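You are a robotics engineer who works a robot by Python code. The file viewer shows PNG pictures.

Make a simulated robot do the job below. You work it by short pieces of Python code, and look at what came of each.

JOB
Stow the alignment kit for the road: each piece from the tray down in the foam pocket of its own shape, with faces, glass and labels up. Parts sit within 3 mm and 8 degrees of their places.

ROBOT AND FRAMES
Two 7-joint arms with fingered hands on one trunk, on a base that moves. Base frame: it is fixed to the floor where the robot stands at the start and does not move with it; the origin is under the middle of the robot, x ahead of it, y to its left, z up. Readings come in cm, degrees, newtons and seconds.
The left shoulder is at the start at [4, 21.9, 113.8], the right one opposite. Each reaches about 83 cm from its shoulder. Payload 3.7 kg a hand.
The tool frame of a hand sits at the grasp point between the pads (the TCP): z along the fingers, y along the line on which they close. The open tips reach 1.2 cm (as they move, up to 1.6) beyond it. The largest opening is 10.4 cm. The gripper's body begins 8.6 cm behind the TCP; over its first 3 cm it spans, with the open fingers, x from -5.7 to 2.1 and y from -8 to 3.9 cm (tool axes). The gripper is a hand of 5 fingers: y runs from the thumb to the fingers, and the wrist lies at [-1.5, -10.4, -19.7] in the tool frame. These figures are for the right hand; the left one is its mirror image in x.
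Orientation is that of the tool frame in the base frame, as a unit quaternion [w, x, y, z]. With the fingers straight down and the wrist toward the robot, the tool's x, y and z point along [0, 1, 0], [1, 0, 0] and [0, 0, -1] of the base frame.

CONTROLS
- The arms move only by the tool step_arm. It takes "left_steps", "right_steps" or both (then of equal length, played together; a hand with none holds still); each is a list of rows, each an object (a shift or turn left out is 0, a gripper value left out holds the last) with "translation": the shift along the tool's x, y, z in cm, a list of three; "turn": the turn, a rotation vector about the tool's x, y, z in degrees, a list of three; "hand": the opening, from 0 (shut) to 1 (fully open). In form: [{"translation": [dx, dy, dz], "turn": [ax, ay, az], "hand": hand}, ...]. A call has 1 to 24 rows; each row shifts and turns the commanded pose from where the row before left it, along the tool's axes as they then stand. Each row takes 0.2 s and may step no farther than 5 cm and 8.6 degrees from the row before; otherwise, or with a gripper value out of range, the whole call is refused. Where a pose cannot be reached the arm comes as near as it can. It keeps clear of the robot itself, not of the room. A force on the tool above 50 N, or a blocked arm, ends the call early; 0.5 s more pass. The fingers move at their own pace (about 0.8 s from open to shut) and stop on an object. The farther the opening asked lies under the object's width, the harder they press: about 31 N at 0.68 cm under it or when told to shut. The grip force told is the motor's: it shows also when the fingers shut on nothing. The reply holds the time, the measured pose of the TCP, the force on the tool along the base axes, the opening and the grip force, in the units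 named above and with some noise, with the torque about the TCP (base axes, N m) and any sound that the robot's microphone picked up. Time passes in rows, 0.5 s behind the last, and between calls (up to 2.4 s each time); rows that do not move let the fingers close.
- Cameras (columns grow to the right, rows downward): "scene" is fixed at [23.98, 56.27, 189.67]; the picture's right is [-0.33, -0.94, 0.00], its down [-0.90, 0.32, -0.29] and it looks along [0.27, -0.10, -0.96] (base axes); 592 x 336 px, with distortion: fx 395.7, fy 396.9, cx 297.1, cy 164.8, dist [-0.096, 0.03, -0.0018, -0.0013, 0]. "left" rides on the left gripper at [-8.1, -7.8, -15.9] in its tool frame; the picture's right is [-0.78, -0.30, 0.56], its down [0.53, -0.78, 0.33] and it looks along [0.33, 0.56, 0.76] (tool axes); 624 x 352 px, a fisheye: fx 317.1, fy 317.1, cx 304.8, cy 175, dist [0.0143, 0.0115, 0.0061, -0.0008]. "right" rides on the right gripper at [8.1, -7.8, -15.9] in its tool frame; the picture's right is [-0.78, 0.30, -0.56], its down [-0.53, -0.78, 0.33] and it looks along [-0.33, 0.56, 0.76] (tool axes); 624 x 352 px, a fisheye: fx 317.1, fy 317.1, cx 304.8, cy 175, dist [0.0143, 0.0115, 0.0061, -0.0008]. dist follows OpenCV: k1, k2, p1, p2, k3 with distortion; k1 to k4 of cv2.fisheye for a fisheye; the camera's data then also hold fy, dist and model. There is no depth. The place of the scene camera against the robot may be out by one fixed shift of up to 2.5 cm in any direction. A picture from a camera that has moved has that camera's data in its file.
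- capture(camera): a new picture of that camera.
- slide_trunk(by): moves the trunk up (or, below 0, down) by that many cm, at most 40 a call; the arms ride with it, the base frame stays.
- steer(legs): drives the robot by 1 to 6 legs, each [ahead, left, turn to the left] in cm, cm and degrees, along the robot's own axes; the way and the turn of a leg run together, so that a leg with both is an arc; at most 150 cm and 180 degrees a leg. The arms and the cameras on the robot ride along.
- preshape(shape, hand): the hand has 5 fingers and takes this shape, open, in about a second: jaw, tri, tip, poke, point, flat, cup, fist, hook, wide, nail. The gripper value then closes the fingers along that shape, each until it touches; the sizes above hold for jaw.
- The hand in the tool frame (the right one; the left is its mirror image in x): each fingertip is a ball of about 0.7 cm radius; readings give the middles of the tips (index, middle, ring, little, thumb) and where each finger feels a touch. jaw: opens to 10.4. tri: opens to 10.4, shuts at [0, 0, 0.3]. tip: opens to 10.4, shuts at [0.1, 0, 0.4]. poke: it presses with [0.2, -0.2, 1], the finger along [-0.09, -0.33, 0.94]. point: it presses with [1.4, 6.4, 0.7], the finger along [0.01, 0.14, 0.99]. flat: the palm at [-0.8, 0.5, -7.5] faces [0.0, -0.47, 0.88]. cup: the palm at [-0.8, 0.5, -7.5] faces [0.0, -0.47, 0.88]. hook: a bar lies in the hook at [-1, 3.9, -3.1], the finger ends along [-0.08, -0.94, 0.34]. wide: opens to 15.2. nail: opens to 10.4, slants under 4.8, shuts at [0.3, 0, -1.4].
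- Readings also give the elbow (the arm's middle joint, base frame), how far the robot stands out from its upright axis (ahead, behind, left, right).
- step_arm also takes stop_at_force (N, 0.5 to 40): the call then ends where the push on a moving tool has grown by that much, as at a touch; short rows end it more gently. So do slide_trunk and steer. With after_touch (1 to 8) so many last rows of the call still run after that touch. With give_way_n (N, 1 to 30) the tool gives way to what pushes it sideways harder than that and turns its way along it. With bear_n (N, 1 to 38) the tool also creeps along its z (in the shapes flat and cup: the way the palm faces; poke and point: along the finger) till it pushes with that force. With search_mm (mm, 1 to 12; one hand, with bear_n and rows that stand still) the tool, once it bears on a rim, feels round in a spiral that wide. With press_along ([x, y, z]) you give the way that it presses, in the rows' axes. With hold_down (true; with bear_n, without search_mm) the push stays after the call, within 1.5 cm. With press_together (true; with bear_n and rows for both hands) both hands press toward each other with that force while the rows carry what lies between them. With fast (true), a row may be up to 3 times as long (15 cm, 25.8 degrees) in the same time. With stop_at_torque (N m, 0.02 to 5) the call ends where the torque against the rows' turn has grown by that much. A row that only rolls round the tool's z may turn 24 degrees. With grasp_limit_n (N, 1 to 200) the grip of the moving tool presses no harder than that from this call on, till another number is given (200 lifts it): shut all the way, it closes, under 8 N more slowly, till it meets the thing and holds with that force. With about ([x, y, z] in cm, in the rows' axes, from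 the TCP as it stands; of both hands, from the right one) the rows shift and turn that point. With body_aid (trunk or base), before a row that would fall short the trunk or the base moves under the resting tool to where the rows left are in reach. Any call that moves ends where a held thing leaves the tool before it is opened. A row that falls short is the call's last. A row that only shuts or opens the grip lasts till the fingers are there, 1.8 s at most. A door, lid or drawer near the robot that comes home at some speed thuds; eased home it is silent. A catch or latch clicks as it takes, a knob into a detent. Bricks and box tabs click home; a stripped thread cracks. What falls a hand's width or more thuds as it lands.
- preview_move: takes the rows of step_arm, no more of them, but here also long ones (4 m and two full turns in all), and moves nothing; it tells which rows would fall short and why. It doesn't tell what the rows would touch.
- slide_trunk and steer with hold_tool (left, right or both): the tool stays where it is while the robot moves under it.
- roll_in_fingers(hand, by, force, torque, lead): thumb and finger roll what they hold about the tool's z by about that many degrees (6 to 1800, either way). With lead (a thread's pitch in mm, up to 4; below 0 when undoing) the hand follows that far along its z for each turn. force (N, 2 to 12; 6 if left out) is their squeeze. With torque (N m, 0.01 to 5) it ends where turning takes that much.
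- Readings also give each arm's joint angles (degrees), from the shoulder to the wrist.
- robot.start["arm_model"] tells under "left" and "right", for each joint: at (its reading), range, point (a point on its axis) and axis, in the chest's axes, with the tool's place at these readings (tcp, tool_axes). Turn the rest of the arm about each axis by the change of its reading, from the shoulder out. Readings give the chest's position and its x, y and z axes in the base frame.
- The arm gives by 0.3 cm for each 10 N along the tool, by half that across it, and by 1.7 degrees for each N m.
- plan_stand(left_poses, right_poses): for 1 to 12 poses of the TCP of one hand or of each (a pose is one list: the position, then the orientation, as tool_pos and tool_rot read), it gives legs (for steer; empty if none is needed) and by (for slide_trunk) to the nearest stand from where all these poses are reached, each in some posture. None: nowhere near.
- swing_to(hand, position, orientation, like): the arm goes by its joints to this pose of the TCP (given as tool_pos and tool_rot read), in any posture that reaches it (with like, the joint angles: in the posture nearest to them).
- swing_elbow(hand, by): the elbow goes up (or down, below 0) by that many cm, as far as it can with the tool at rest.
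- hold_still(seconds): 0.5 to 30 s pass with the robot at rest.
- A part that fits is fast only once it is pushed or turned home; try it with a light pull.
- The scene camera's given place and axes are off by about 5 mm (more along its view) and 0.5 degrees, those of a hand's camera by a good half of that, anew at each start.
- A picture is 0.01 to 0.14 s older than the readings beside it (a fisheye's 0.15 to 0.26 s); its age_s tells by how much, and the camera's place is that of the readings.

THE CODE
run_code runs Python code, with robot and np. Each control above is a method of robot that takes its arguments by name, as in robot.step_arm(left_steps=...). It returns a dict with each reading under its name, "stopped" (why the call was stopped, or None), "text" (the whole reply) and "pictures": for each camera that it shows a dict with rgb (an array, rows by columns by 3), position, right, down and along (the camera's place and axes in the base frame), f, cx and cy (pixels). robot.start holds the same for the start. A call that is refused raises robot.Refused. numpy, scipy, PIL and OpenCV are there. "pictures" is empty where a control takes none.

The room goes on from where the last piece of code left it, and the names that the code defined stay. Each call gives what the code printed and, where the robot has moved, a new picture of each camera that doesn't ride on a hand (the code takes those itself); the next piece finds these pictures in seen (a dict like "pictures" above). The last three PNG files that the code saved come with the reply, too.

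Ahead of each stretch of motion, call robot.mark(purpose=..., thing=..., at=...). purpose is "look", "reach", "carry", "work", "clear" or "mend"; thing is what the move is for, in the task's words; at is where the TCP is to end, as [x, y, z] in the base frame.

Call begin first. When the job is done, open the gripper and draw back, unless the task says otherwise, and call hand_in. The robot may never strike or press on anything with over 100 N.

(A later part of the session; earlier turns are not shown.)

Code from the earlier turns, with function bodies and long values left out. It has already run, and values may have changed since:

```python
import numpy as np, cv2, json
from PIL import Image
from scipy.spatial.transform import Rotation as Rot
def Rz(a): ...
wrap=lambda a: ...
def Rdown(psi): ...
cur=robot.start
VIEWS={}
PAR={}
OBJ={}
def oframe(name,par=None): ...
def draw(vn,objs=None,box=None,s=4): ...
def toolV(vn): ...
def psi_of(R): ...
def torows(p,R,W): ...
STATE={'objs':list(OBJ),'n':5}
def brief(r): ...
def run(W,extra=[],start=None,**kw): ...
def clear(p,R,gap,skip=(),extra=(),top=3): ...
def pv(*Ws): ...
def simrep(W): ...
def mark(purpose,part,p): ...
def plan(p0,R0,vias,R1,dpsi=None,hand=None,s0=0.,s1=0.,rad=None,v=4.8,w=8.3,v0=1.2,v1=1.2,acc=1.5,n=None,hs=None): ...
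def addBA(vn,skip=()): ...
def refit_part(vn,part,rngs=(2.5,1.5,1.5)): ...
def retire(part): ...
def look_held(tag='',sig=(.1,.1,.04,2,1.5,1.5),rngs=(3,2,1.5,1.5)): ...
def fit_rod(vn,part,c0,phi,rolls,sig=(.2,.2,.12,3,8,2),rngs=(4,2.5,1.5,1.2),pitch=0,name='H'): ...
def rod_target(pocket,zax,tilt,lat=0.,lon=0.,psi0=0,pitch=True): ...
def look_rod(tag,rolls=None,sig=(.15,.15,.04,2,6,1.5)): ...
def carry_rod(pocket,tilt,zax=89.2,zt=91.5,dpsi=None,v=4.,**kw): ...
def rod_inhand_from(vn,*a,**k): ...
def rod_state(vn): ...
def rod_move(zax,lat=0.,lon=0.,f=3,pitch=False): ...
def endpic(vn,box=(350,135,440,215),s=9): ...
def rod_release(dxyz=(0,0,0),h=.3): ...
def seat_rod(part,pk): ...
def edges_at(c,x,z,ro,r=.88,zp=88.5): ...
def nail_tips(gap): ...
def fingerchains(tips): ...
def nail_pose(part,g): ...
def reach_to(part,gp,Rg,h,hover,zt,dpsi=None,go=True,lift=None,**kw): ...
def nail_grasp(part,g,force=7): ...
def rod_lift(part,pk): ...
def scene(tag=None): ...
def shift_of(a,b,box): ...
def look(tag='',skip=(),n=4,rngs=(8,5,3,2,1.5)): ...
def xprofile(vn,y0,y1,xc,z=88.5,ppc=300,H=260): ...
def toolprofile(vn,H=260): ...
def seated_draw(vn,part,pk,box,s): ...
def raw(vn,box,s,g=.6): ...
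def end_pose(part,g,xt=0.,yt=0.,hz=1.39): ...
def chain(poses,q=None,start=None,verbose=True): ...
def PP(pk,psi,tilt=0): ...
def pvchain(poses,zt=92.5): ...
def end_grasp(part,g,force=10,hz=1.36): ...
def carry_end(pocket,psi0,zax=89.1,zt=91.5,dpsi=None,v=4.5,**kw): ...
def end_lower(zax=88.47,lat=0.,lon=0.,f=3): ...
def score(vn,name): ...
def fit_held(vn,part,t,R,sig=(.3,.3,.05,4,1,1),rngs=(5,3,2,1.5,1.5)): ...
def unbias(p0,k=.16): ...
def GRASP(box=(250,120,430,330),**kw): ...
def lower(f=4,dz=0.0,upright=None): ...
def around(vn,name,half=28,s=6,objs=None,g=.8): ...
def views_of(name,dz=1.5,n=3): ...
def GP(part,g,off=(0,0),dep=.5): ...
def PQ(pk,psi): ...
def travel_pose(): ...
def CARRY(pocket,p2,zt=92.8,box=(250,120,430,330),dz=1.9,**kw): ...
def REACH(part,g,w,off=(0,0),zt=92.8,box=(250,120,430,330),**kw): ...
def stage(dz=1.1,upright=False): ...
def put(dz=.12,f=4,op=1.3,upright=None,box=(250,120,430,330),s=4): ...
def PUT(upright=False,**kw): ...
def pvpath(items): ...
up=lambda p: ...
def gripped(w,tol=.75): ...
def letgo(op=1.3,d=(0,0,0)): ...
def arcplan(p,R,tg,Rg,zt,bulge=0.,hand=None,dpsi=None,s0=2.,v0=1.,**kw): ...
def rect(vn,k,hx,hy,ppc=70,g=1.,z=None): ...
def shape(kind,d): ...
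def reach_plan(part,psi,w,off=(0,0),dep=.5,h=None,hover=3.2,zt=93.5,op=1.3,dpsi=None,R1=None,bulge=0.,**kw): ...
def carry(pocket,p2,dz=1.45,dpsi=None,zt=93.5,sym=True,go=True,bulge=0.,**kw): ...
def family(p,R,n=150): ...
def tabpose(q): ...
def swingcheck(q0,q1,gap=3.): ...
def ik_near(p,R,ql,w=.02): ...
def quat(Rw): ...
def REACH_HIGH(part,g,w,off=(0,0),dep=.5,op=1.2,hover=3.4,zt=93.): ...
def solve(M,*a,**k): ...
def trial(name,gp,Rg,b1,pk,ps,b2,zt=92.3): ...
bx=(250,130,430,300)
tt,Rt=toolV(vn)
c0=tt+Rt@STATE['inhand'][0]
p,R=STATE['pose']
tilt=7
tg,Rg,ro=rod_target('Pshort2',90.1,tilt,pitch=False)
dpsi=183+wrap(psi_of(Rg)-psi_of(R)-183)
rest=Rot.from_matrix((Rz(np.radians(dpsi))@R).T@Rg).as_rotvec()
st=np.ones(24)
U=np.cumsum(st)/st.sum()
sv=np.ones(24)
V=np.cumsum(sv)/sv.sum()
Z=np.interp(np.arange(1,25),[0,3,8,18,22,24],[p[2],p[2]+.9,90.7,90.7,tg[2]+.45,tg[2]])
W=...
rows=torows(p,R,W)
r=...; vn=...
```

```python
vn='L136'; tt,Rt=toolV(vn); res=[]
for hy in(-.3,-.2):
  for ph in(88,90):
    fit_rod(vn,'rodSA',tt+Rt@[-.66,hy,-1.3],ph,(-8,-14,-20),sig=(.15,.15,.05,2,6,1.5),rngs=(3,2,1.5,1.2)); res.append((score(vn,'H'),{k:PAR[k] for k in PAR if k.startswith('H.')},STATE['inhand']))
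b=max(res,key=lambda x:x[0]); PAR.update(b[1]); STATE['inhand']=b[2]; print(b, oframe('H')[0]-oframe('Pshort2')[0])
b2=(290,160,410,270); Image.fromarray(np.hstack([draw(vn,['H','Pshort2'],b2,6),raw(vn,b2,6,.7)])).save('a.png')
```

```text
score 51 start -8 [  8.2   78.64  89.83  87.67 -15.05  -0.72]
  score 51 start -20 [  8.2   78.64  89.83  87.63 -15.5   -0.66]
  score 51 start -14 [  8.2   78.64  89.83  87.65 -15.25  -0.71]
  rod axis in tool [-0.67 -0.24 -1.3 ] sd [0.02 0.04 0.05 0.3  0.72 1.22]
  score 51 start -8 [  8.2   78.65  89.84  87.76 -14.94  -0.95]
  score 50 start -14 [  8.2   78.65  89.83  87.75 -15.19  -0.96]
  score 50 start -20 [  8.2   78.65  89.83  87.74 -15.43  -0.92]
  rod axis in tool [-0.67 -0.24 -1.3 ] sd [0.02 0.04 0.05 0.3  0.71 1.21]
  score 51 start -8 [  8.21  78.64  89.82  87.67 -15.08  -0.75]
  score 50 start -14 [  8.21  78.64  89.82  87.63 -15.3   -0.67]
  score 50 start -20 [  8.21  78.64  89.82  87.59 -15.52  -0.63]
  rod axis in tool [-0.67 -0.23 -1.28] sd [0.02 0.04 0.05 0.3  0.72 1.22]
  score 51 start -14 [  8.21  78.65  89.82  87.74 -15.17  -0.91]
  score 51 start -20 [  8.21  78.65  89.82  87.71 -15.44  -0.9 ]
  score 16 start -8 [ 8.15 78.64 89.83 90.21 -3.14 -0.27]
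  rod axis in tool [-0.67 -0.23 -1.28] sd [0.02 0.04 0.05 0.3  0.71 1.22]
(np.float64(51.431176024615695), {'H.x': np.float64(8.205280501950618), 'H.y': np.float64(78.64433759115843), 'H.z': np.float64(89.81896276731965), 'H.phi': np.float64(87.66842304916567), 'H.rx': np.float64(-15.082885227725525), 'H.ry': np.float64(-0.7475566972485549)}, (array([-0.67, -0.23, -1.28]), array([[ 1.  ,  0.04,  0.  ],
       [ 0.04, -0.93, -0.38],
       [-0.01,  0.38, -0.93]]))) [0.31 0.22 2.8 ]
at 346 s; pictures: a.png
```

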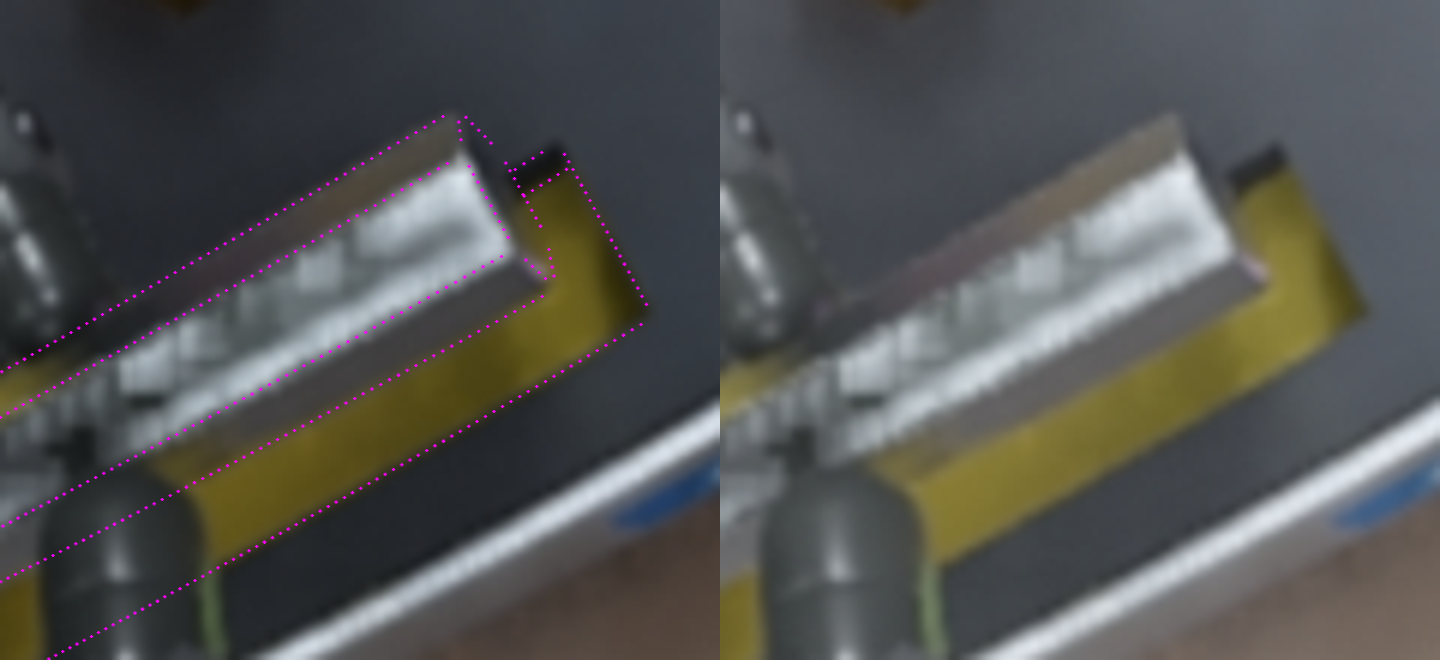

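```python
addBA('L136'); STATE['pl']['tilt']=12; p,R=STATE['pose']; STATE['pose']=(p-[0,.08,0],R)
def rod_step(zax,lat=0.,lon=0.,us=(.3,.75,1)):
    pl=STATE['pl']; p,R=STATE['pose']; tg,Rg,ro=rod_target(pl['pocket'],zax,pl['tilt'],lat,lon,pitch=False); print('shift',tg-p,'turn',Rot.from_matrix(Rg@R.T).as_rotvec(degrees=True),'roll',ro)
    W=[(np.r_[tg[:2],p[2]+(tg[2]-p[2])*u],Rg,None) for u in us]
    r=run(W,extra=[{},{}],stop_at_force=3); print(r['left_fingertips'])
    vn=look_rod('rod low',rolls=(0,-4,4),sig=(.1,.1,.03,1.5,4,1.)); Image.fromarray(np.hstack([draw(vn,['H','Pshort2'],b2,6),raw(vn,b2,6,.7)])).save('a.png'); return vn
vn=rod_step(89.3)
```

```text
shift [-0.45 -0.15 -0.52] turn [-0.31  5.02  2.23] roll -10.075140694876481
t 347.4 stopped None tcp [ 7.98 78.91 87.96] F [0.3, 1.0, -1.7] gap 1.26 grip 6.8 q [70.1, 126.9, -110.4, 94.5, 110.5, -28.9, -16.8]
    left_mean force : [-0.06, -0.32, -1.27]
    left_touch : [[-0.4, 0.68, -1.33], None, None, None, [-0.25, -0.98, -1.36]]
    right_mean force : [-0.1, -0.31, 0.24]
[[-0.45, 1.16, -1.45], [0.91, -0.29, -5.95], [2.44, -0.48, -6.59], [3.69, -0.45, -7.05], [-0.32, -1.57, -1.52]]
L137 rod low fit 806 0.27 adj [-0.02 -0.17 -0.06  0.05  0.08  0.12] tcp [ 7.91 78.96 88.  ] psi 2.45 tilt [-11.71  -0.74]
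  score 51 start -6 [ 7.97 78.28 89.31 89.76 -9.93 -0.16]
  score 50 start -14 [  7.97  78.28  89.31  89.82 -10.61  -0.09]
  score 50 start -10 [  7.97  78.28  89.31  89.79 -10.3   -0.11]
  rod axis in tool [-0.68 -0.24 -1.28] sd [0.01 0.03 0.03 0.22 0.84 0.91]
  axis off pocket [ 0.07 -0.14  2.29] dphi -0.19 roll -9.9 pitch -0.2
at 347 s; pictures: scene, a.png
```

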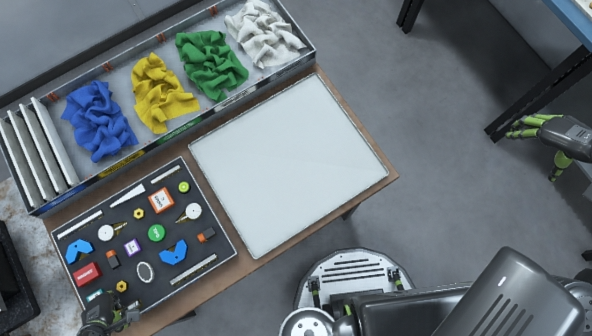

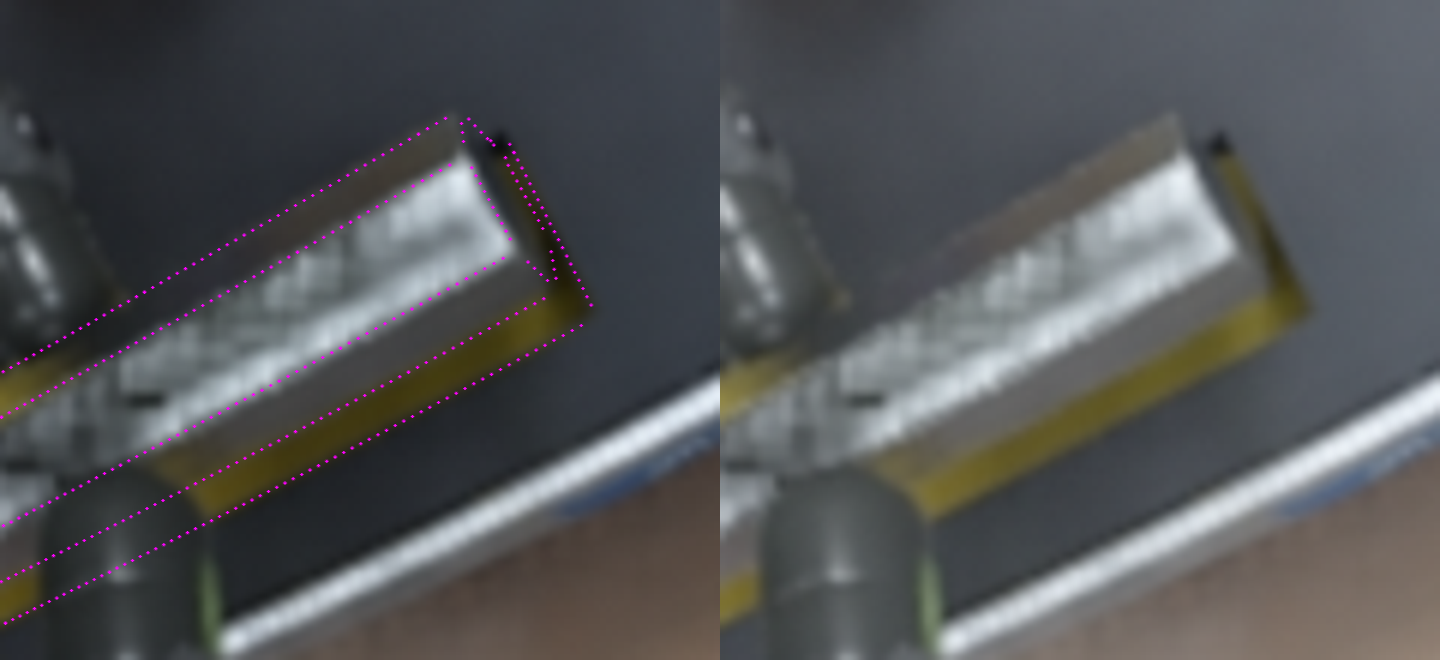

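```python
import inspect
print(STATE['pl'])
print(brief(cur) if 'cur' in globals() and False else '')
```

```text
{'pocket': 'Pshort2', 'phi': 90, 'tilt': 12}
at 347 s; pictures: none, as the robot has not moved
```

```python
tp=oframe('Pshort2')[0]
mark('carry','rodSA',np.r_[tp[:2],87.7])
vn=rod_step(89.0)
```

```text
shift [-0.07  0.14 -0.3 ] turn [0.22 0.17 0.18] roll -9.749593807914001
t 348.6 stopped None tcp [ 7.83 79.05 87.73] F [-0.2, 0.6, -1.9] gap 1.25 grip 7.0 q [70.0, 126.6, -110.8, 94.2, 110.4, -28.8, -16.7]
    left_mean force : [-0.32, 0.37, -1.38]
    left_touch : [[-0.34, 0.68, -1.41], None, None, None, [-0.26, -0.87, -1.22]]
    right_mean force : [0.07, -0.32, 0.4]
[[-0.45, 1.16, -1.45], [0.91, -0.29, -5.95], [2.44, -0.48, -6.59], [3.69, -0.45, -7.05], [-0.32, -1.57, -1.52]]
L138 rod low fit 780 0.28 adj [-0.06 -0.2  -0.01  0.18  0.03  0.02] tcp [ 7.8  79.09 87.74] psi 2.46 tilt [-12.15  -0.5 ]
  score 53 start -9 [  7.88  78.37  89.04  91.22 -11.13  -0.21]
  score 52 start -5 [  7.88  78.37  89.05  91.15 -10.56  -0.26]
  score 52 start -13 [  7.89  78.37  89.04  91.28 -11.67  -0.17]
  rod axis in tool [-0.72 -0.23 -1.28] sd [0.01 0.03 0.03 0.21 0.9  0.92]
  axis off pocket [-0.02 -0.06  2.02] dphi 1.27 roll -11.1 pitch -0.2
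at 349 s; pictures: scene, a.png
```

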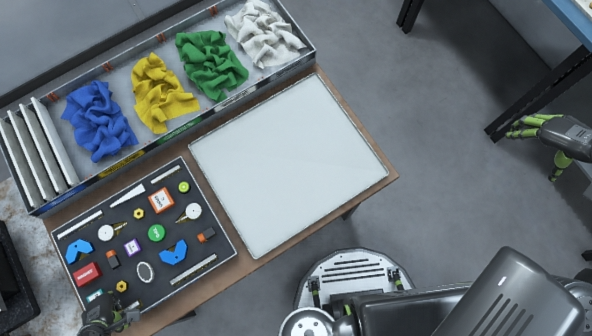

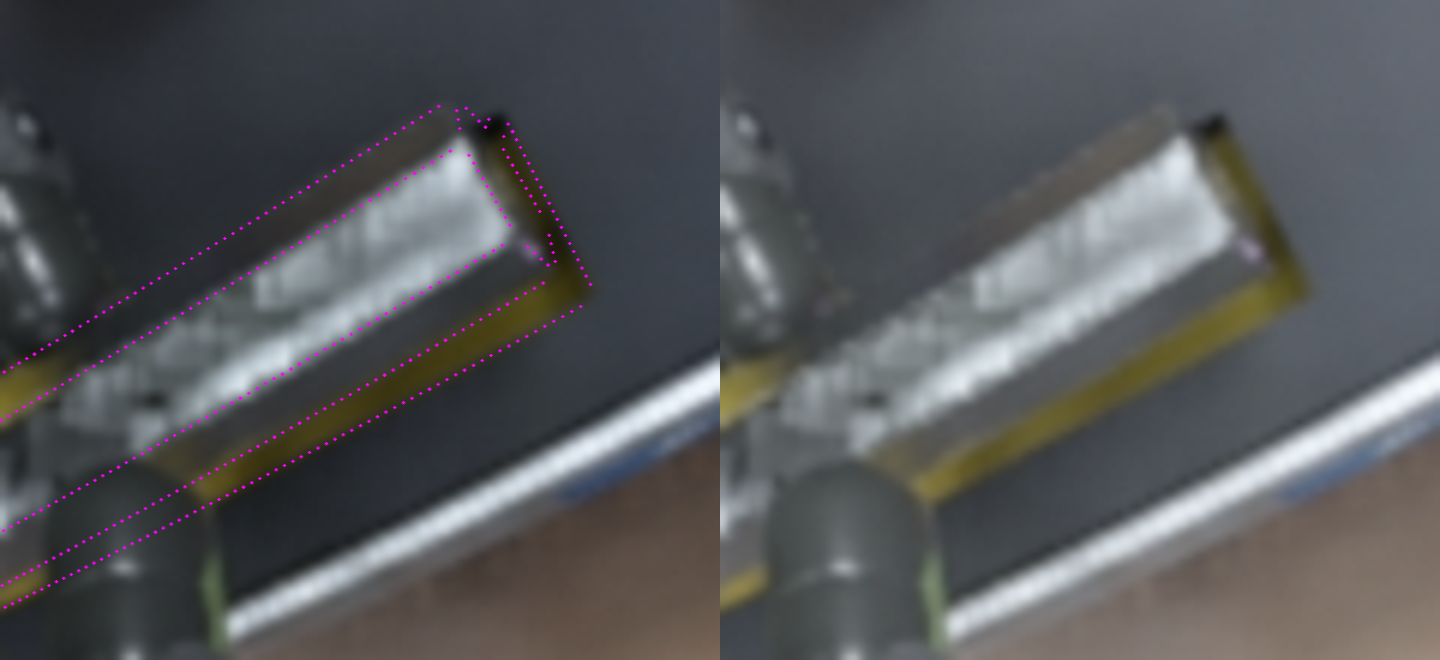

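```python
print(OBJ['rodSA'], OBJ['Pshort2'])
print({k:round(PAR[k],3) for k in PAR if k.startswith(('Pshort','rodS','rod.','Prod'))})
vn=look_rod('rod low 2',rolls=(0,-4,4),sig=(.1,.1,.03,1.5,4,1.))
bb=(200,140,420,330)
Image.fromarray(np.hstack([draw(vn,['H','Pshort2'],bb,4),raw(vn,bb,4,.7)])).save('a.png')
```

```text
{'kind': 'rod', 'm': {'x': 'rodSA.x', 'y': 'rodSA.y', 'phi': 'rodSA.phi', 'z': 'tray.z', 'r': 'rodS.r', 'l': 'rodS.l'}} {'kind': 'p_rect', 'm': {'x': 'Pshort2.x', 'y': 'Pshort2.y', 'phi': 'Pshort2.phi', 'z': 'foam.z', 'l': 'Pshort.l', 'w': 'Pshort.w', 'h': 'foam.h'}}
{'rodSA.x': 7.012, 'rodSA.y': 10.59, 'rodSA.phi': 86.544, 'rodS.r': np.float64(0.911), 'rodS.l': np.float64(8.449), 'rodSB.x': np.float64(10.991), 'rodSB.y': np.float64(30.198), 'rodSB.phi': np.float64(-11.341), 'Pshort1.x': np.float64(33.671), 'Pshort1.y': np.float64(53.54), 'Pshort1.phi': np.float64(89.981), 'Pshort.l': np.float64(8.665), 'Pshort.w': np.float64(2.01), 'Pshort2.x': np.float64(7.9), 'Pshort2.y': np.float64(78.422), 'Pshort2.phi': np.float64(89.949)}
L139 rod low 2 fit 782 0.3 adj [-0.06 -0.2  -0.02  0.19  0.04  0.02] tcp [ 7.8  79.08 87.74] psi 2.46 tilt [-12.15  -0.5 ]
  score 52 start -15 [  7.89  78.36  89.04  91.35 -12.21   0.05]
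  score 52 start -11 [  7.89  78.36  89.04  91.3  -11.68   0.03]
  score 51 start -7 [  7.88  78.36  89.04  91.26 -11.21  -0.  ]
  rod axis in tool [-0.73 -0.22 -1.28] sd [0.01 0.03 0.03 0.21 0.88 0.92]
  axis off pocket [-0.01 -0.07  2.02] dphi 1.40 roll -12.2 pitch 0.0
at 349 s; pictures: a.png
```

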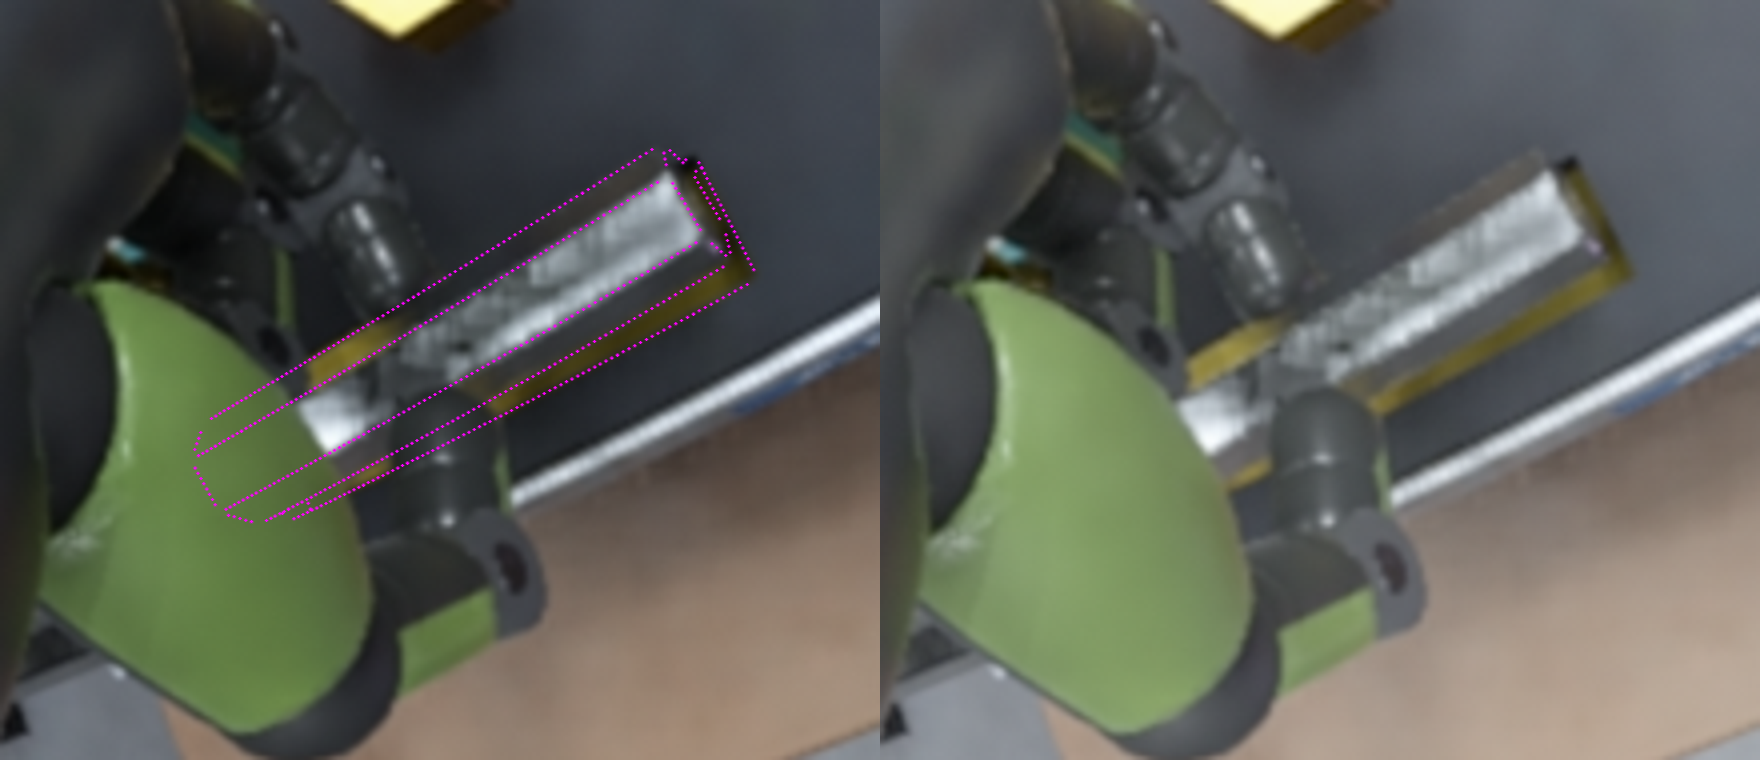

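```python
p,R=STATE['pose']
Rg=Rz(np.radians(-1.0))@R; tg=p+np.array([0.02,0.06,-0.05])
part='rodSA'; pk='Pshort2'
mark('carry',part,tg); STATE['hand']=.25
r=run([(tg,Rg,None)],extra=[{},{},{'hand':.25},{}]); print(r['left_fingertips'])
vn=look('released',skip=[pk]); tp=oframe(pk)[0]; nm='s_'+part; VIEWS[vn]['focus']=nm
fit_rod(vn,part,tp+[0,0,.76],90,(0,-15,15,30),sig=(.12,.12,.2,1,8,2),name=nm); print('SEAT axis off',oframe(nm)[0]-tp-[0,0,.76],'roll %.1f pitch %.1f phi %.1f'%(PAR[nm+'.rx'],PAR[nm+'.ry'],PAR[nm+'.phi']))
STATE['seat'][part]=pk
Image.fromarray(np.hstack([seated_draw(vn,part,pk,bb,4),raw(vn,bb,4,.7)])).save('a.png')
```

```text
t 350.7 stopped None tcp [ 7.79 79.08 87.75] F [0.0, 0.0, 0.4] gap 2.5 grip 0.1 q [71.0, 126.7, -111.0, 93.8, 111.0, -29.5, -18.5]
    left_mean force : [-0.1, 0.09, -0.41]
    left_touch : [[-0.52, 2.45, -0.59], None, None, None, None]
    right_mean force : [0.13, 0.05, -0.07]
[[-0.29, 1.97, -1.42], [0.85, -0.42, -4.83], [2.48, -0.66, -5.74], [3.71, -0.84, -6.35], [-0.16, -2.09, -1.54]]
L140 released fit 715 0.31 adj [-0.15 -0.12  0.05  0.16 -0.08 -0.02] tcp [ 7.77 79.1  87.74] psi 1.66 tilt [-12.04  -0.41]
  score 67 start 30 [ 8.04 78.53 87.88 88.08 10.46 -1.74]
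  score 61 start 0 [ 8.01 78.38 88.39 87.96 -4.46  0.06]
  score 58 start 15 [ 8.01 78.39 88.35 88.03 -3.88  0.04]
SEAT axis off [0.14 0.11 0.1 ] roll 10.5 pitch -1.7 phi 88.1
at 351 s; pictures: scene, a.png
```

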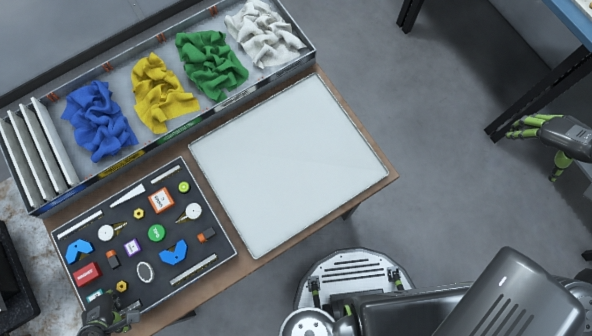

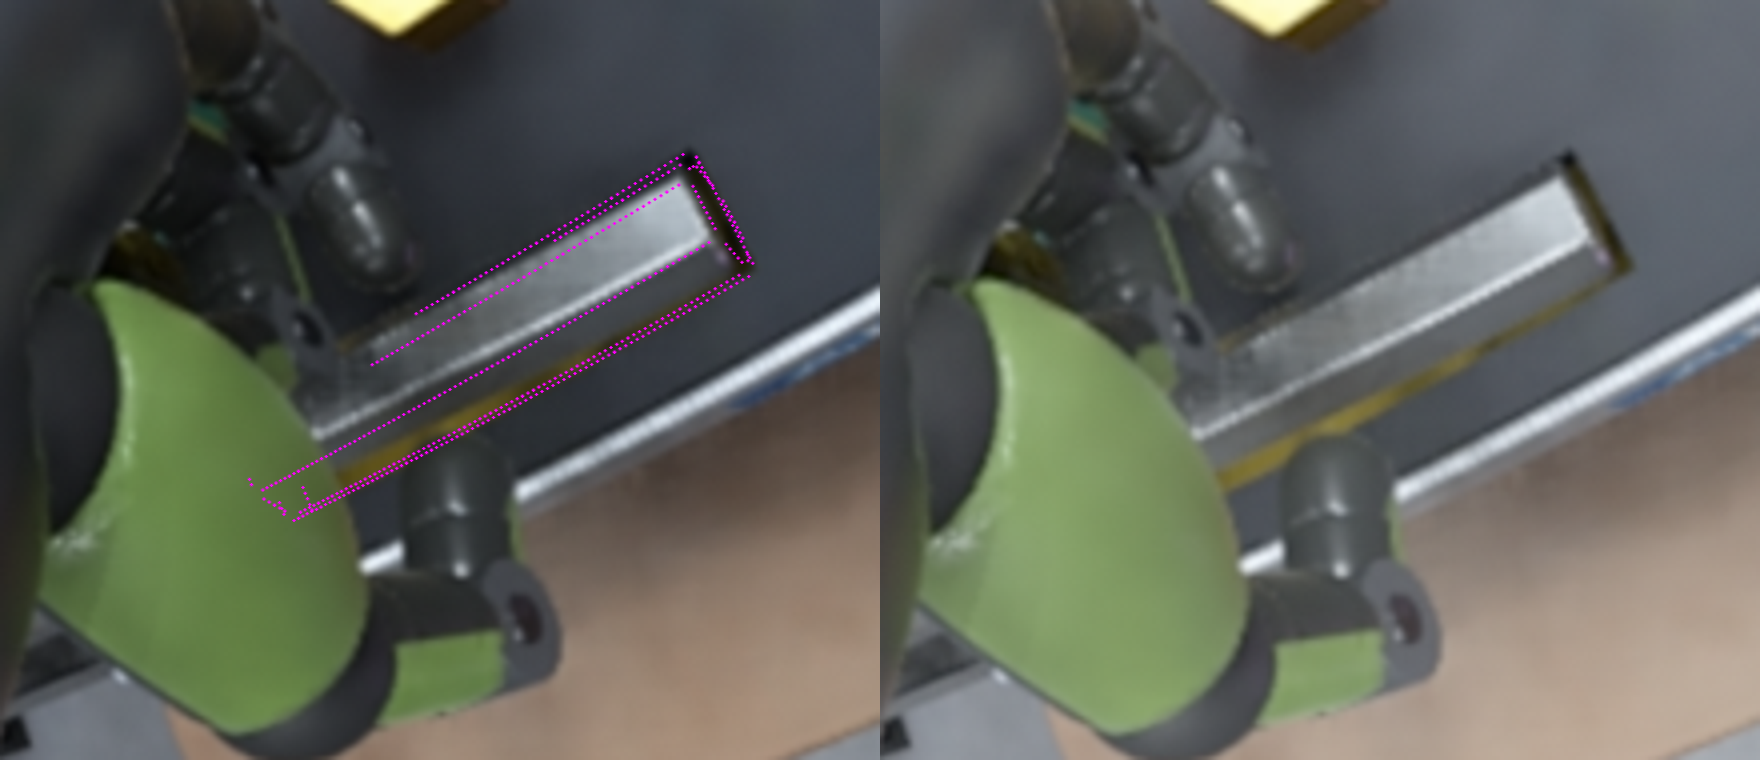

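```python
vn=look('released2',skip=[pk]); VIEWS[vn]['focus']=nm
fit_rod(vn,part,tp+[0,0,.76],90,(0,-15,15,30),sig=(.12,.12,.2,1,8,2),name=nm); print('SEAT axis off',oframe(nm)[0]-tp-[0,0,.76],'roll %.1f pitch %.1f phi %.1f'%(PAR[nm+'.rx'],PAR[nm+'.ry'],PAR[nm+'.phi']))
Image.fromarray(np.hstack([seated_draw(vn,part,pk,bb,4),raw(vn,bb,4,.7)])).save('a.png')
p,R=STATE['pose']; print('touch pt',p+R@np.array([-0.52,2.45,-0.59]),'index tip',p+R@np.array([-0.29,1.97,-1.42]),'thumb',p+R@np.array([-0.16,-2.09,-1.54]))
print(oframe('s_nutA')[0], STATE['seat'])
Image.fromarray(raw(vn,(0,0,624,352),2,.7)).save('b.png')
```

```text
L141 released2 fit 714 0.31 adj [-0.15 -0.12  0.05  0.16 -0.08 -0.02] tcp [ 7.77 79.1  87.75] psi 1.66 tilt [-12.04  -0.41]
  score 68 start 30 [ 8.04 78.53 87.88 88.07 10.49 -1.74]
  score 62 start 0 [ 8.01 78.38 88.39 87.98 -4.54  0.01]
  score 58 start 15 [ 8.02 78.39 88.34 88.05 -3.85  0.01]
SEAT axis off [0.14 0.11 0.1 ] roll 10.5 pitch -1.7 phi 88.1
touch pt [10.31 78.65 87.81] index tip [10.01 78.88 88.72] thumb [ 6.06 78.89 89.69]
[13.63 76.29 87.02] {'tape': 'Ptape', 'dialB': 'Pdial2', 'rodLB': 'Plong2', 'rodLA': 'Plong1', 'rodSB': 'Pshort1', 'dialA': 'Pdial1', 'orange': 'Porange', 'nutB': 'Phex1', 'plugB': 'Pplug1', 'teal': 'Pteal', 'mirror': 'Pmirror', 'brB': 'Pbr2', 'magnet': 'Pmagnet', 'wedge': 'Pwedge', 'plugA': 'Pplug2', 'brA': 'Pbr1', 'nutA': 'Phex2', 'purple': 'Ppurple', 'rodSA': 'Pshort2'}
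at 351 s; pictures: a.png, b.png
```

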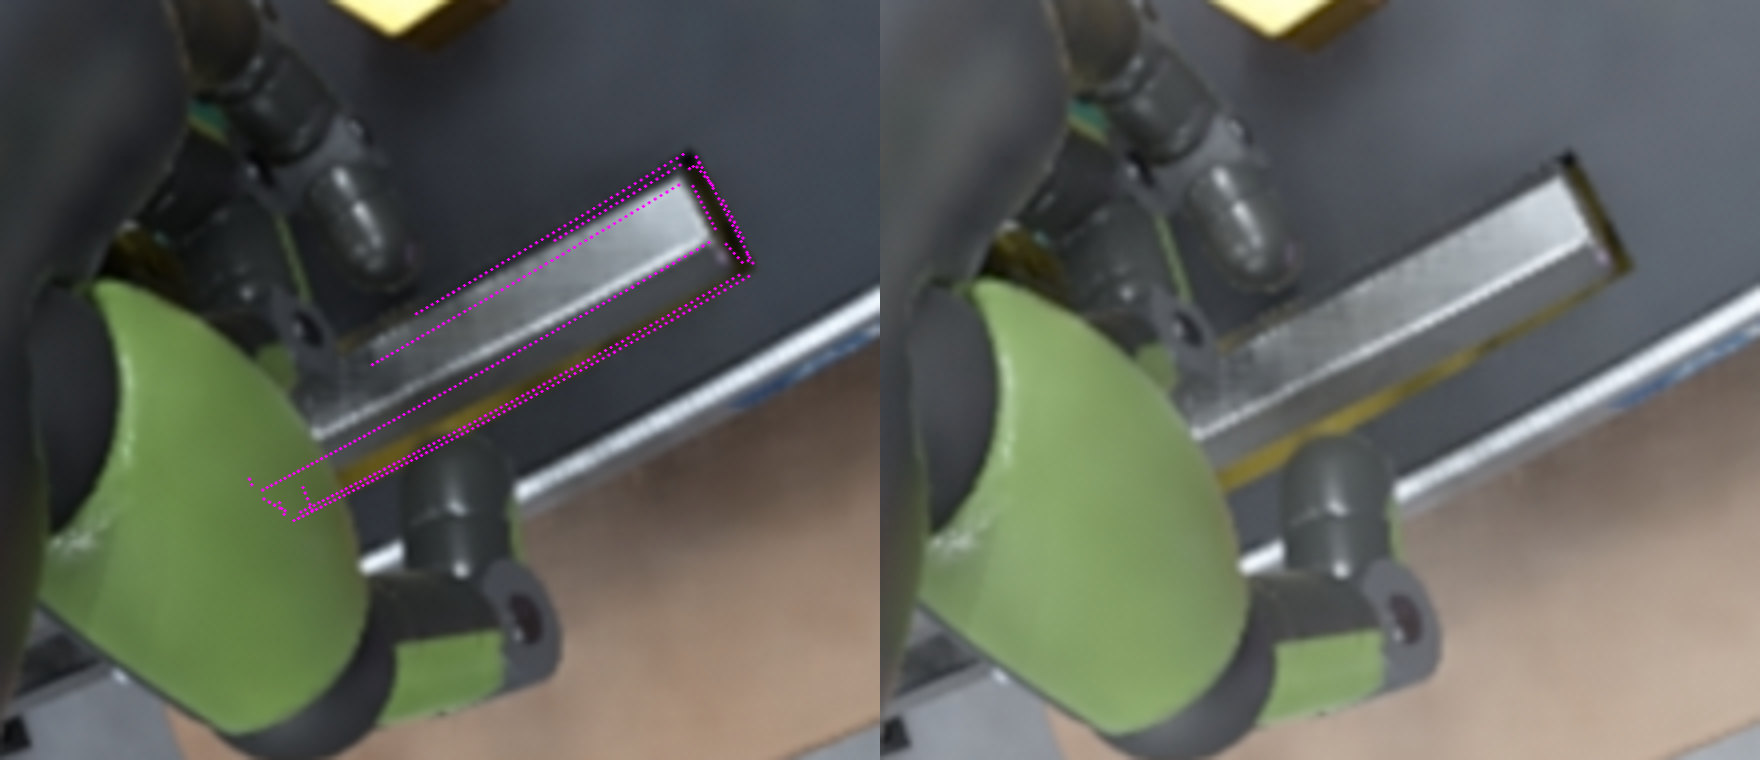

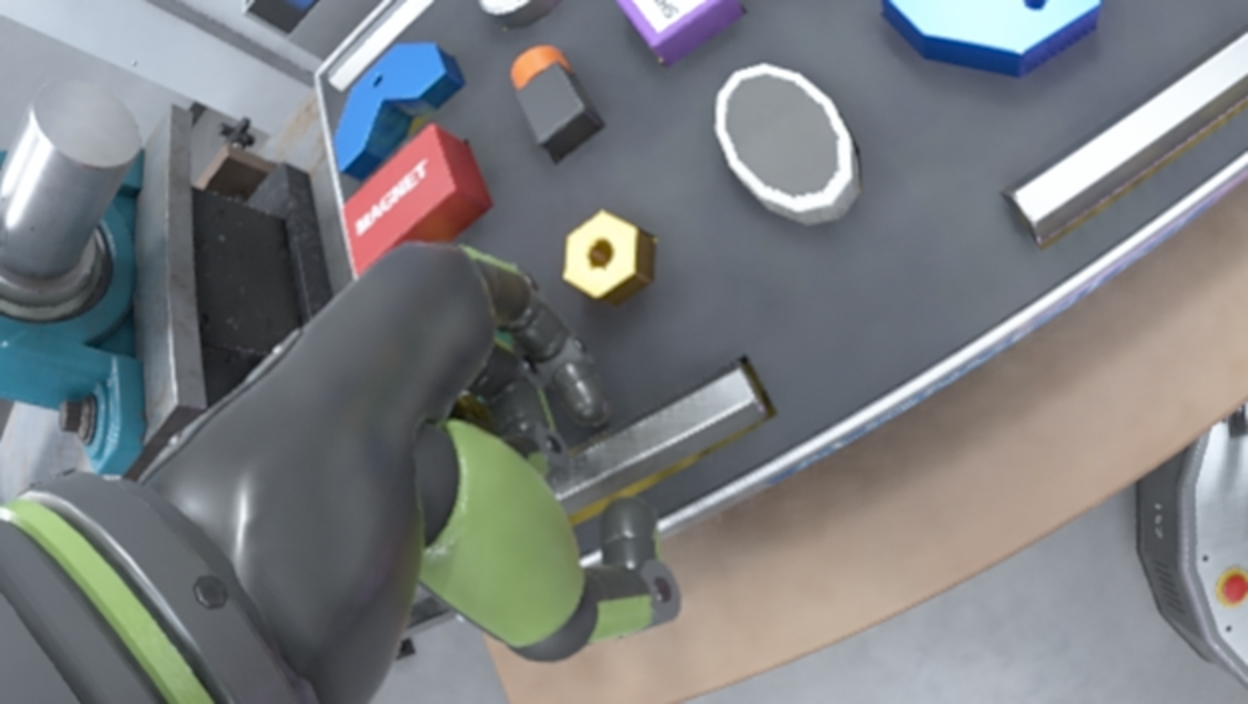

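```python
for pi0,dz in ((0,0),(-5.7,.42),(5.7,.42),(-3,.2)):
    print('start pitch',pi0)
    fit_rod(vn,part,tp+[0,0.1,.76+dz],90,(0,-10,10,25),sig=(.1,.15,.1,1.5,8,1.),name='tmp',pitch=pi0)
```

```text
start pitch 0
  score 61 start 25 [ 8.05 78.48 87.8  87.46 10.87  0.27]
  score 46 start 0 [ 8.1  78.46 87.86 87.72 -2.9   0.7 ]
  score 34 start 10 [ 8.02 78.47 87.83 88.49  3.18  0.68]
start pitch -5.7
  score 69 start 25 [ 7.96 78.57 88.18 89.36 11.18 -5.79]
  score 53 start 0 [ 8.02 78.52 88.36 88.65 -4.24 -5.33]
  score 52 start 10 [ 8.02 78.53 88.34 88.74 -3.65 -5.3 ]
start pitch 5.7
  score 49 start 25 [ 7.92 78.61 88.16 86.09 14.55  4.92]
  score 39 start 0 [ 7.83 78.61 88.21 86.38  9.53  5.46]
  score 31 start 10 [ 7.8  78.61 88.19 87.72 14.53  5.33]
start pitch -3
  score 61 start 25 [ 7.97 78.55 88.   88.61 13.61 -3.15]
  score 52 start 0 [ 8.06 78.51 88.11 88.26 -3.87 -2.66]
  score 49 start 10 [ 8.05 78.52 88.04 88.39 -2.25 -2.77]
at 351 s; pictures: none, as the robot has not moved
```

```python
for k in ('Pteal','Pmagnet','Phex2','Pshort2'): print(k,oframe(k)[0],oframe(k)[2])
print([ (k,OBJ[k]['kind']) for k in OBJ if not k.startswith(('P','s_')) and k not in STATE['seat']])
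print({k:round(float(v),2) for k,v in PAR.items() if k.startswith(('case','foam'))})
print(STATE['objs'])
```

```text
Pteal [13.71 83.21 87.02] {'x': np.float64(13.712880529756266), 'y': np.float64(83.205460156053), 'phi': np.float64(-0.07868932313839021), 'z': np.float64(87.0207157286923), 'l': np.float64(4.456650698131036), 'w': np.float64(4.465977991506899), 'h': np.float64(0.8365745720986402)}
Pmagnet [20.86 82.59 87.02] {'x': np.float64(20.860428068690307), 'y': np.float64(82.58996611397876), 'phi': np.float64(90.00904049510366), 'z': np.float64(87.0207157286923), 'l': np.float64(5.931805001743713), 'w': np.float64(3.964235788381586), 'h': np.float64(0.8365745720986402)}
Phex2 [13.7  76.26 87.02] {'x': np.float64(13.702234033510733), 'y': np.float64(76.26398410362663), 'phi': np.float64(90.06177404018223), 'z': np.float64(87.0207157286923), 'r': np.float64(1.4928103420368437), 'h': np.float64(0.8365745720986402)}
Pshort2 [ 7.9  78.42 87.02] {'x': np.float64(7.899941711562182), 'y': np.float64(78.42229123027997), 'phi': np.float64(89.94915989451027), 'z': np.float64(87.0207157286923), 'l': np.float64(8.665465418724217), 'w': np.float64(2.0095052053726516), 'h': np.float64(0.8365745720986402)}
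[('level', 'level'), ('H', 'rodc'), ('case', 'ring'), ('trayrim', 'tray'), ('rodLB_old46', 'rod'), ('tmp', 'rodc')]
{'foam.z': 87.02, 'foam.h': 0.84, 'case.z': 88.04, 'case.x': 20.92, 'case.y': 67.54, 'case.phi': -0.01, 'case.l': 30.73, 'case.w': 39.73}
['Pshort2', 's_level', 'case', 's_tape', 'trayrim', 's_dialB', 's_rodLB', 's_rodLA', 's_rodSB', 's_dialA', 's_orange', 's_nutB', 's_plugB', 's_teal', 's_mirror', 's_brB', 's_magnet', 's_wedge', 's_plugA', 's_brA', 's_nutA', 's_purple']
at 351 s; pictures: none, as the robot has not moved
```

```python
p,R=STATE['pose']
for k in ('s_teal',): print(oframe(k)[2])
for z in (90.5,87.4):
    print(z,clear(np.array([7.7,84.0,z]),R,0.0,skip=['s_rodSA'],top=4))
print(STATE.get('shape'),STATE.get('hand'))
```

```text
{'x': np.float64(13.796764272370709), 'y': np.float64(83.19809277900046), 'phi': np.float64(90.1558992794681), 'z': np.float64(87.0207157286923), 'l': np.float64(4.173395323398644), 'h': np.float64(2.147479583976899), 'lab': np.float64(3.0618587207193873), 'lab2': np.float64(3.4885170375670036)}
90.5 [('s_teal', 2.47), ('s_magnet', 6.71), ('s_nutA', 6.74), ('s_plugB', 9)]
87.4 [('s_teal', -0.15), ('s_nutA', 5.58), ('s_magnet', 5.7), ('s_plugB', 8.92)]
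None 0.25
at 351 s; pictures: none, as the robot has not moved
```

```python
p,R=STATE['pose']
Rg=Rdown(0.); tg=np.array([7.9,84.6,89.6])
W=plan(p,R,[np.r_[p[:2],90.8],np.r_[tg[:2],90.8],tg],Rg,hand=(.25,0.0),s0=1.2,s1=.5,rad=[(1.6,2.5),(2.5,1.1)],v0=.9,hs=(2.6,7.5))
for w in W: print(w[0],round(psi_of(w[1]),1),np.round(w[1][:2,2]*57.3,1),w[2])
simrep(W); ok=pv(W)
```

```text
[ 7.77 79.11 89.34] 1.6 [-11.9  -0.4] 0.25
[ 7.83 81.38 90.8 ] 0.8 [-6.  -0.1] 0.1485618219486911
[ 7.88 83.93 90.54] 0.1 [-0.7 -0. ] 0.016897734558199456
[ 7.9  84.58 89.9 ] 0.0 [-0. -0.] 0.0
[ 7.9 84.6 89.6] 0.0 [-0. -0.] 0.0
sim: min margin 13 (joint 2) end [  89.  134. -113.   84.  120.  -35.  -43.]
preview 5 every row is in reach
at 351 s; pictures: scene
```

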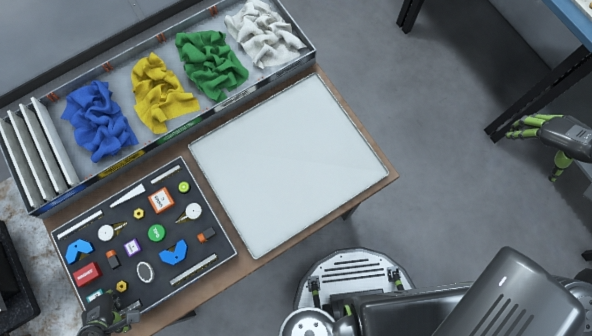

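```python
p,R=STATE['pose']
Rg=Rot.from_rotvec([0,np.radians(4),0]).as_matrix()@Rdown(0.); print(Rg[:2,2]*57.3)
tg=np.array([7.82,84.6,89.6])
W=plan(p,R,[np.r_[p[:2],90.8],np.r_[tg[:2],90.8],tg],Rg,hand=(.25,0.0),s0=1.2,s1=.5,rad=[(1.6,2.5),(2.5,1.1)],v0=.9,hs=(2.6,7.5),n=6)
simrep(W)
mark('mend','rodSA',tg); STATE['hand']=0.0
r=run(W,extra=[{},{}],grasp_limit_n=7); print(r['left_fingertips'], r.get('left_elbow'))
vn=look('over end',skip=['Pshort2'])
bb=(230,120,470,300)
Image.fromarray(np.hstack([seated_draw(vn,part,pk,bb,4),raw(vn,bb,4,.7)])).save('a.png')
Image.fromarray(raw(vn,(0,0,624,352),2,.7)).save('b.png')
```

```text
[-4.  0.]
sim: min margin 15 (joint 2) end [  85.  132. -113.   83.  120.  -36.  -40.]
t 352.8 stopped None tcp [ 7.98 84.52 89.55] F [0.2, 0.3, 0.2] gap 0.03 grip 6.7 q [85.5, 131.7, -112.1, 83.2, 118.2, -36.9, -38.7]
    left_mean force : [0.08, 0.06, -0.14]
    right_mean force : [-0.37, 0.09, 0.07]
[[-0.41, 0.58, -1.31], [0.87, -0.32, -4.7], [2.46, -0.66, -5.54], [3.58, -0.75, -6.06], [-0.12, -0.57, -1.39]] [2.09, 84.91, 122.2]
L142 over end fit 677 0.34 adj [ 0.26 -0.03  0.06  0.26  0.22  0.01] tcp [ 7.91 84.59 89.59] psi -0.12 tilt [-4.44  0.23]
at 353 s; pictures: scene, a.png, b.png
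```

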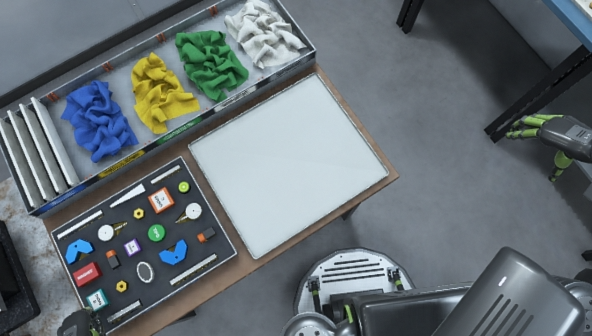

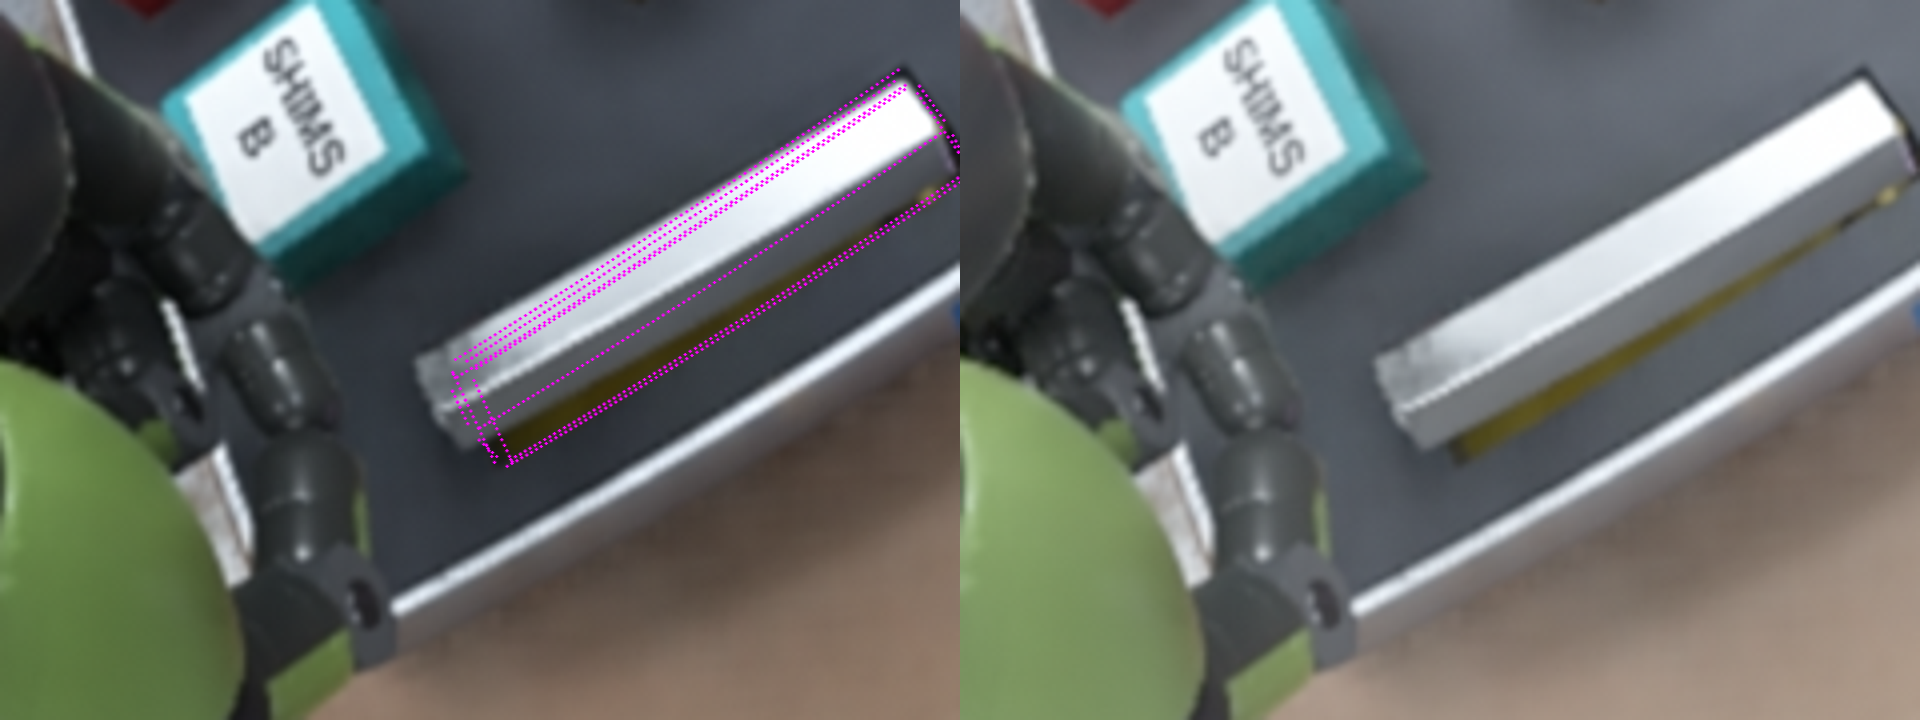

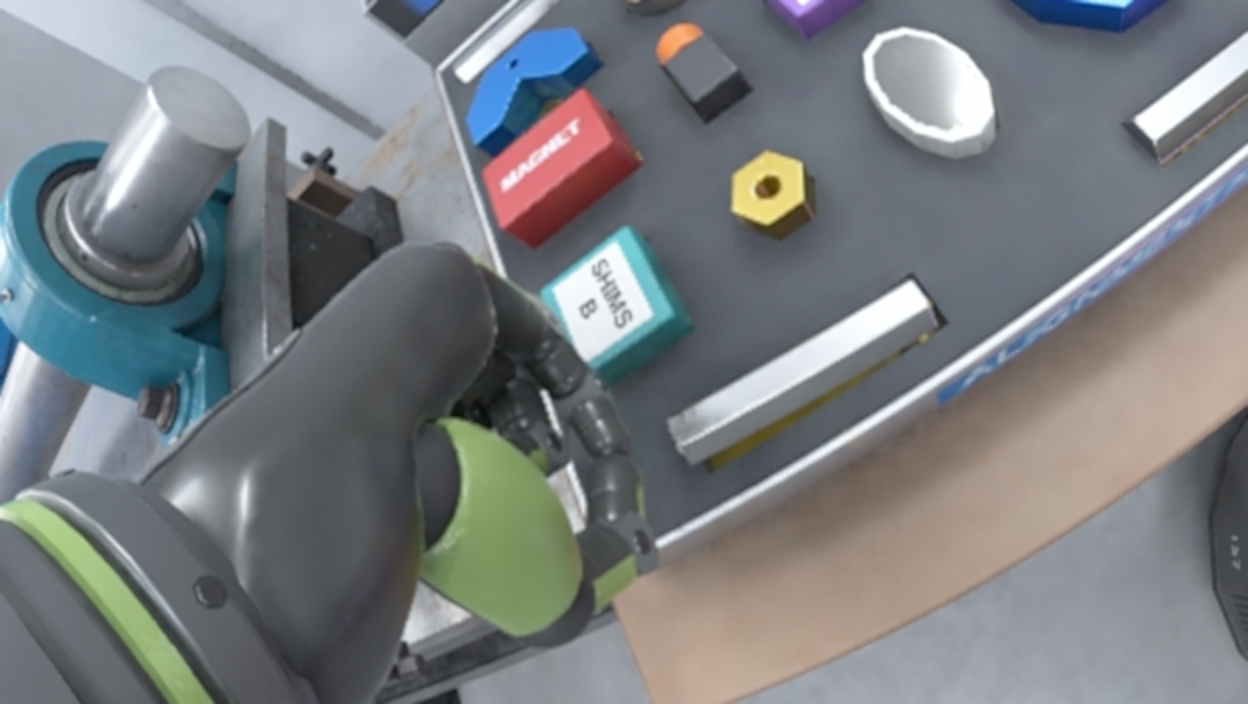

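```python
VIEWS[vn]['focus']=nm
fit_rod(vn,part,tp+[0,0.15,.76+.42],90,(0,10,-10,20),sig=(.1,.15,.08,1.5,8,1.),name=nm,pitch=-5.7)
t,Rr,d=oframe(nm); e=t+Rr[:,0]*PAR['rodS.l']/2; print('raised end centre',e,'pocket end',tp[1]+PAR['Pshort.l']/2)
p,R=STATE['pose']
for tip in ([-0.41, 0.58, -1.31],[-0.12, -0.57, -1.39]): print(p+R@np.array(tip))
Image.fromarray(np.hstack([draw(vn,[nm,pk],bb,4),raw(vn,bb,4,.7)])).save('a.png')
```

```text
score 104 start 0 [ 7.94 78.6  88.26 89.17  2.6  -5.79]
  score 104 start -10 [ 7.94 78.6  88.25 89.18  2.57 -5.84]
  score 100 start 10 [ 7.94 78.6  88.26 89.11  2.86 -5.78]
raised end centre [ 8.01 82.8  88.68] pocket end 82.75502393964207
[ 8.59 84.17 90.85]
[ 7.45 84.47 91.02]
at 353 s; pictures: a.png
```

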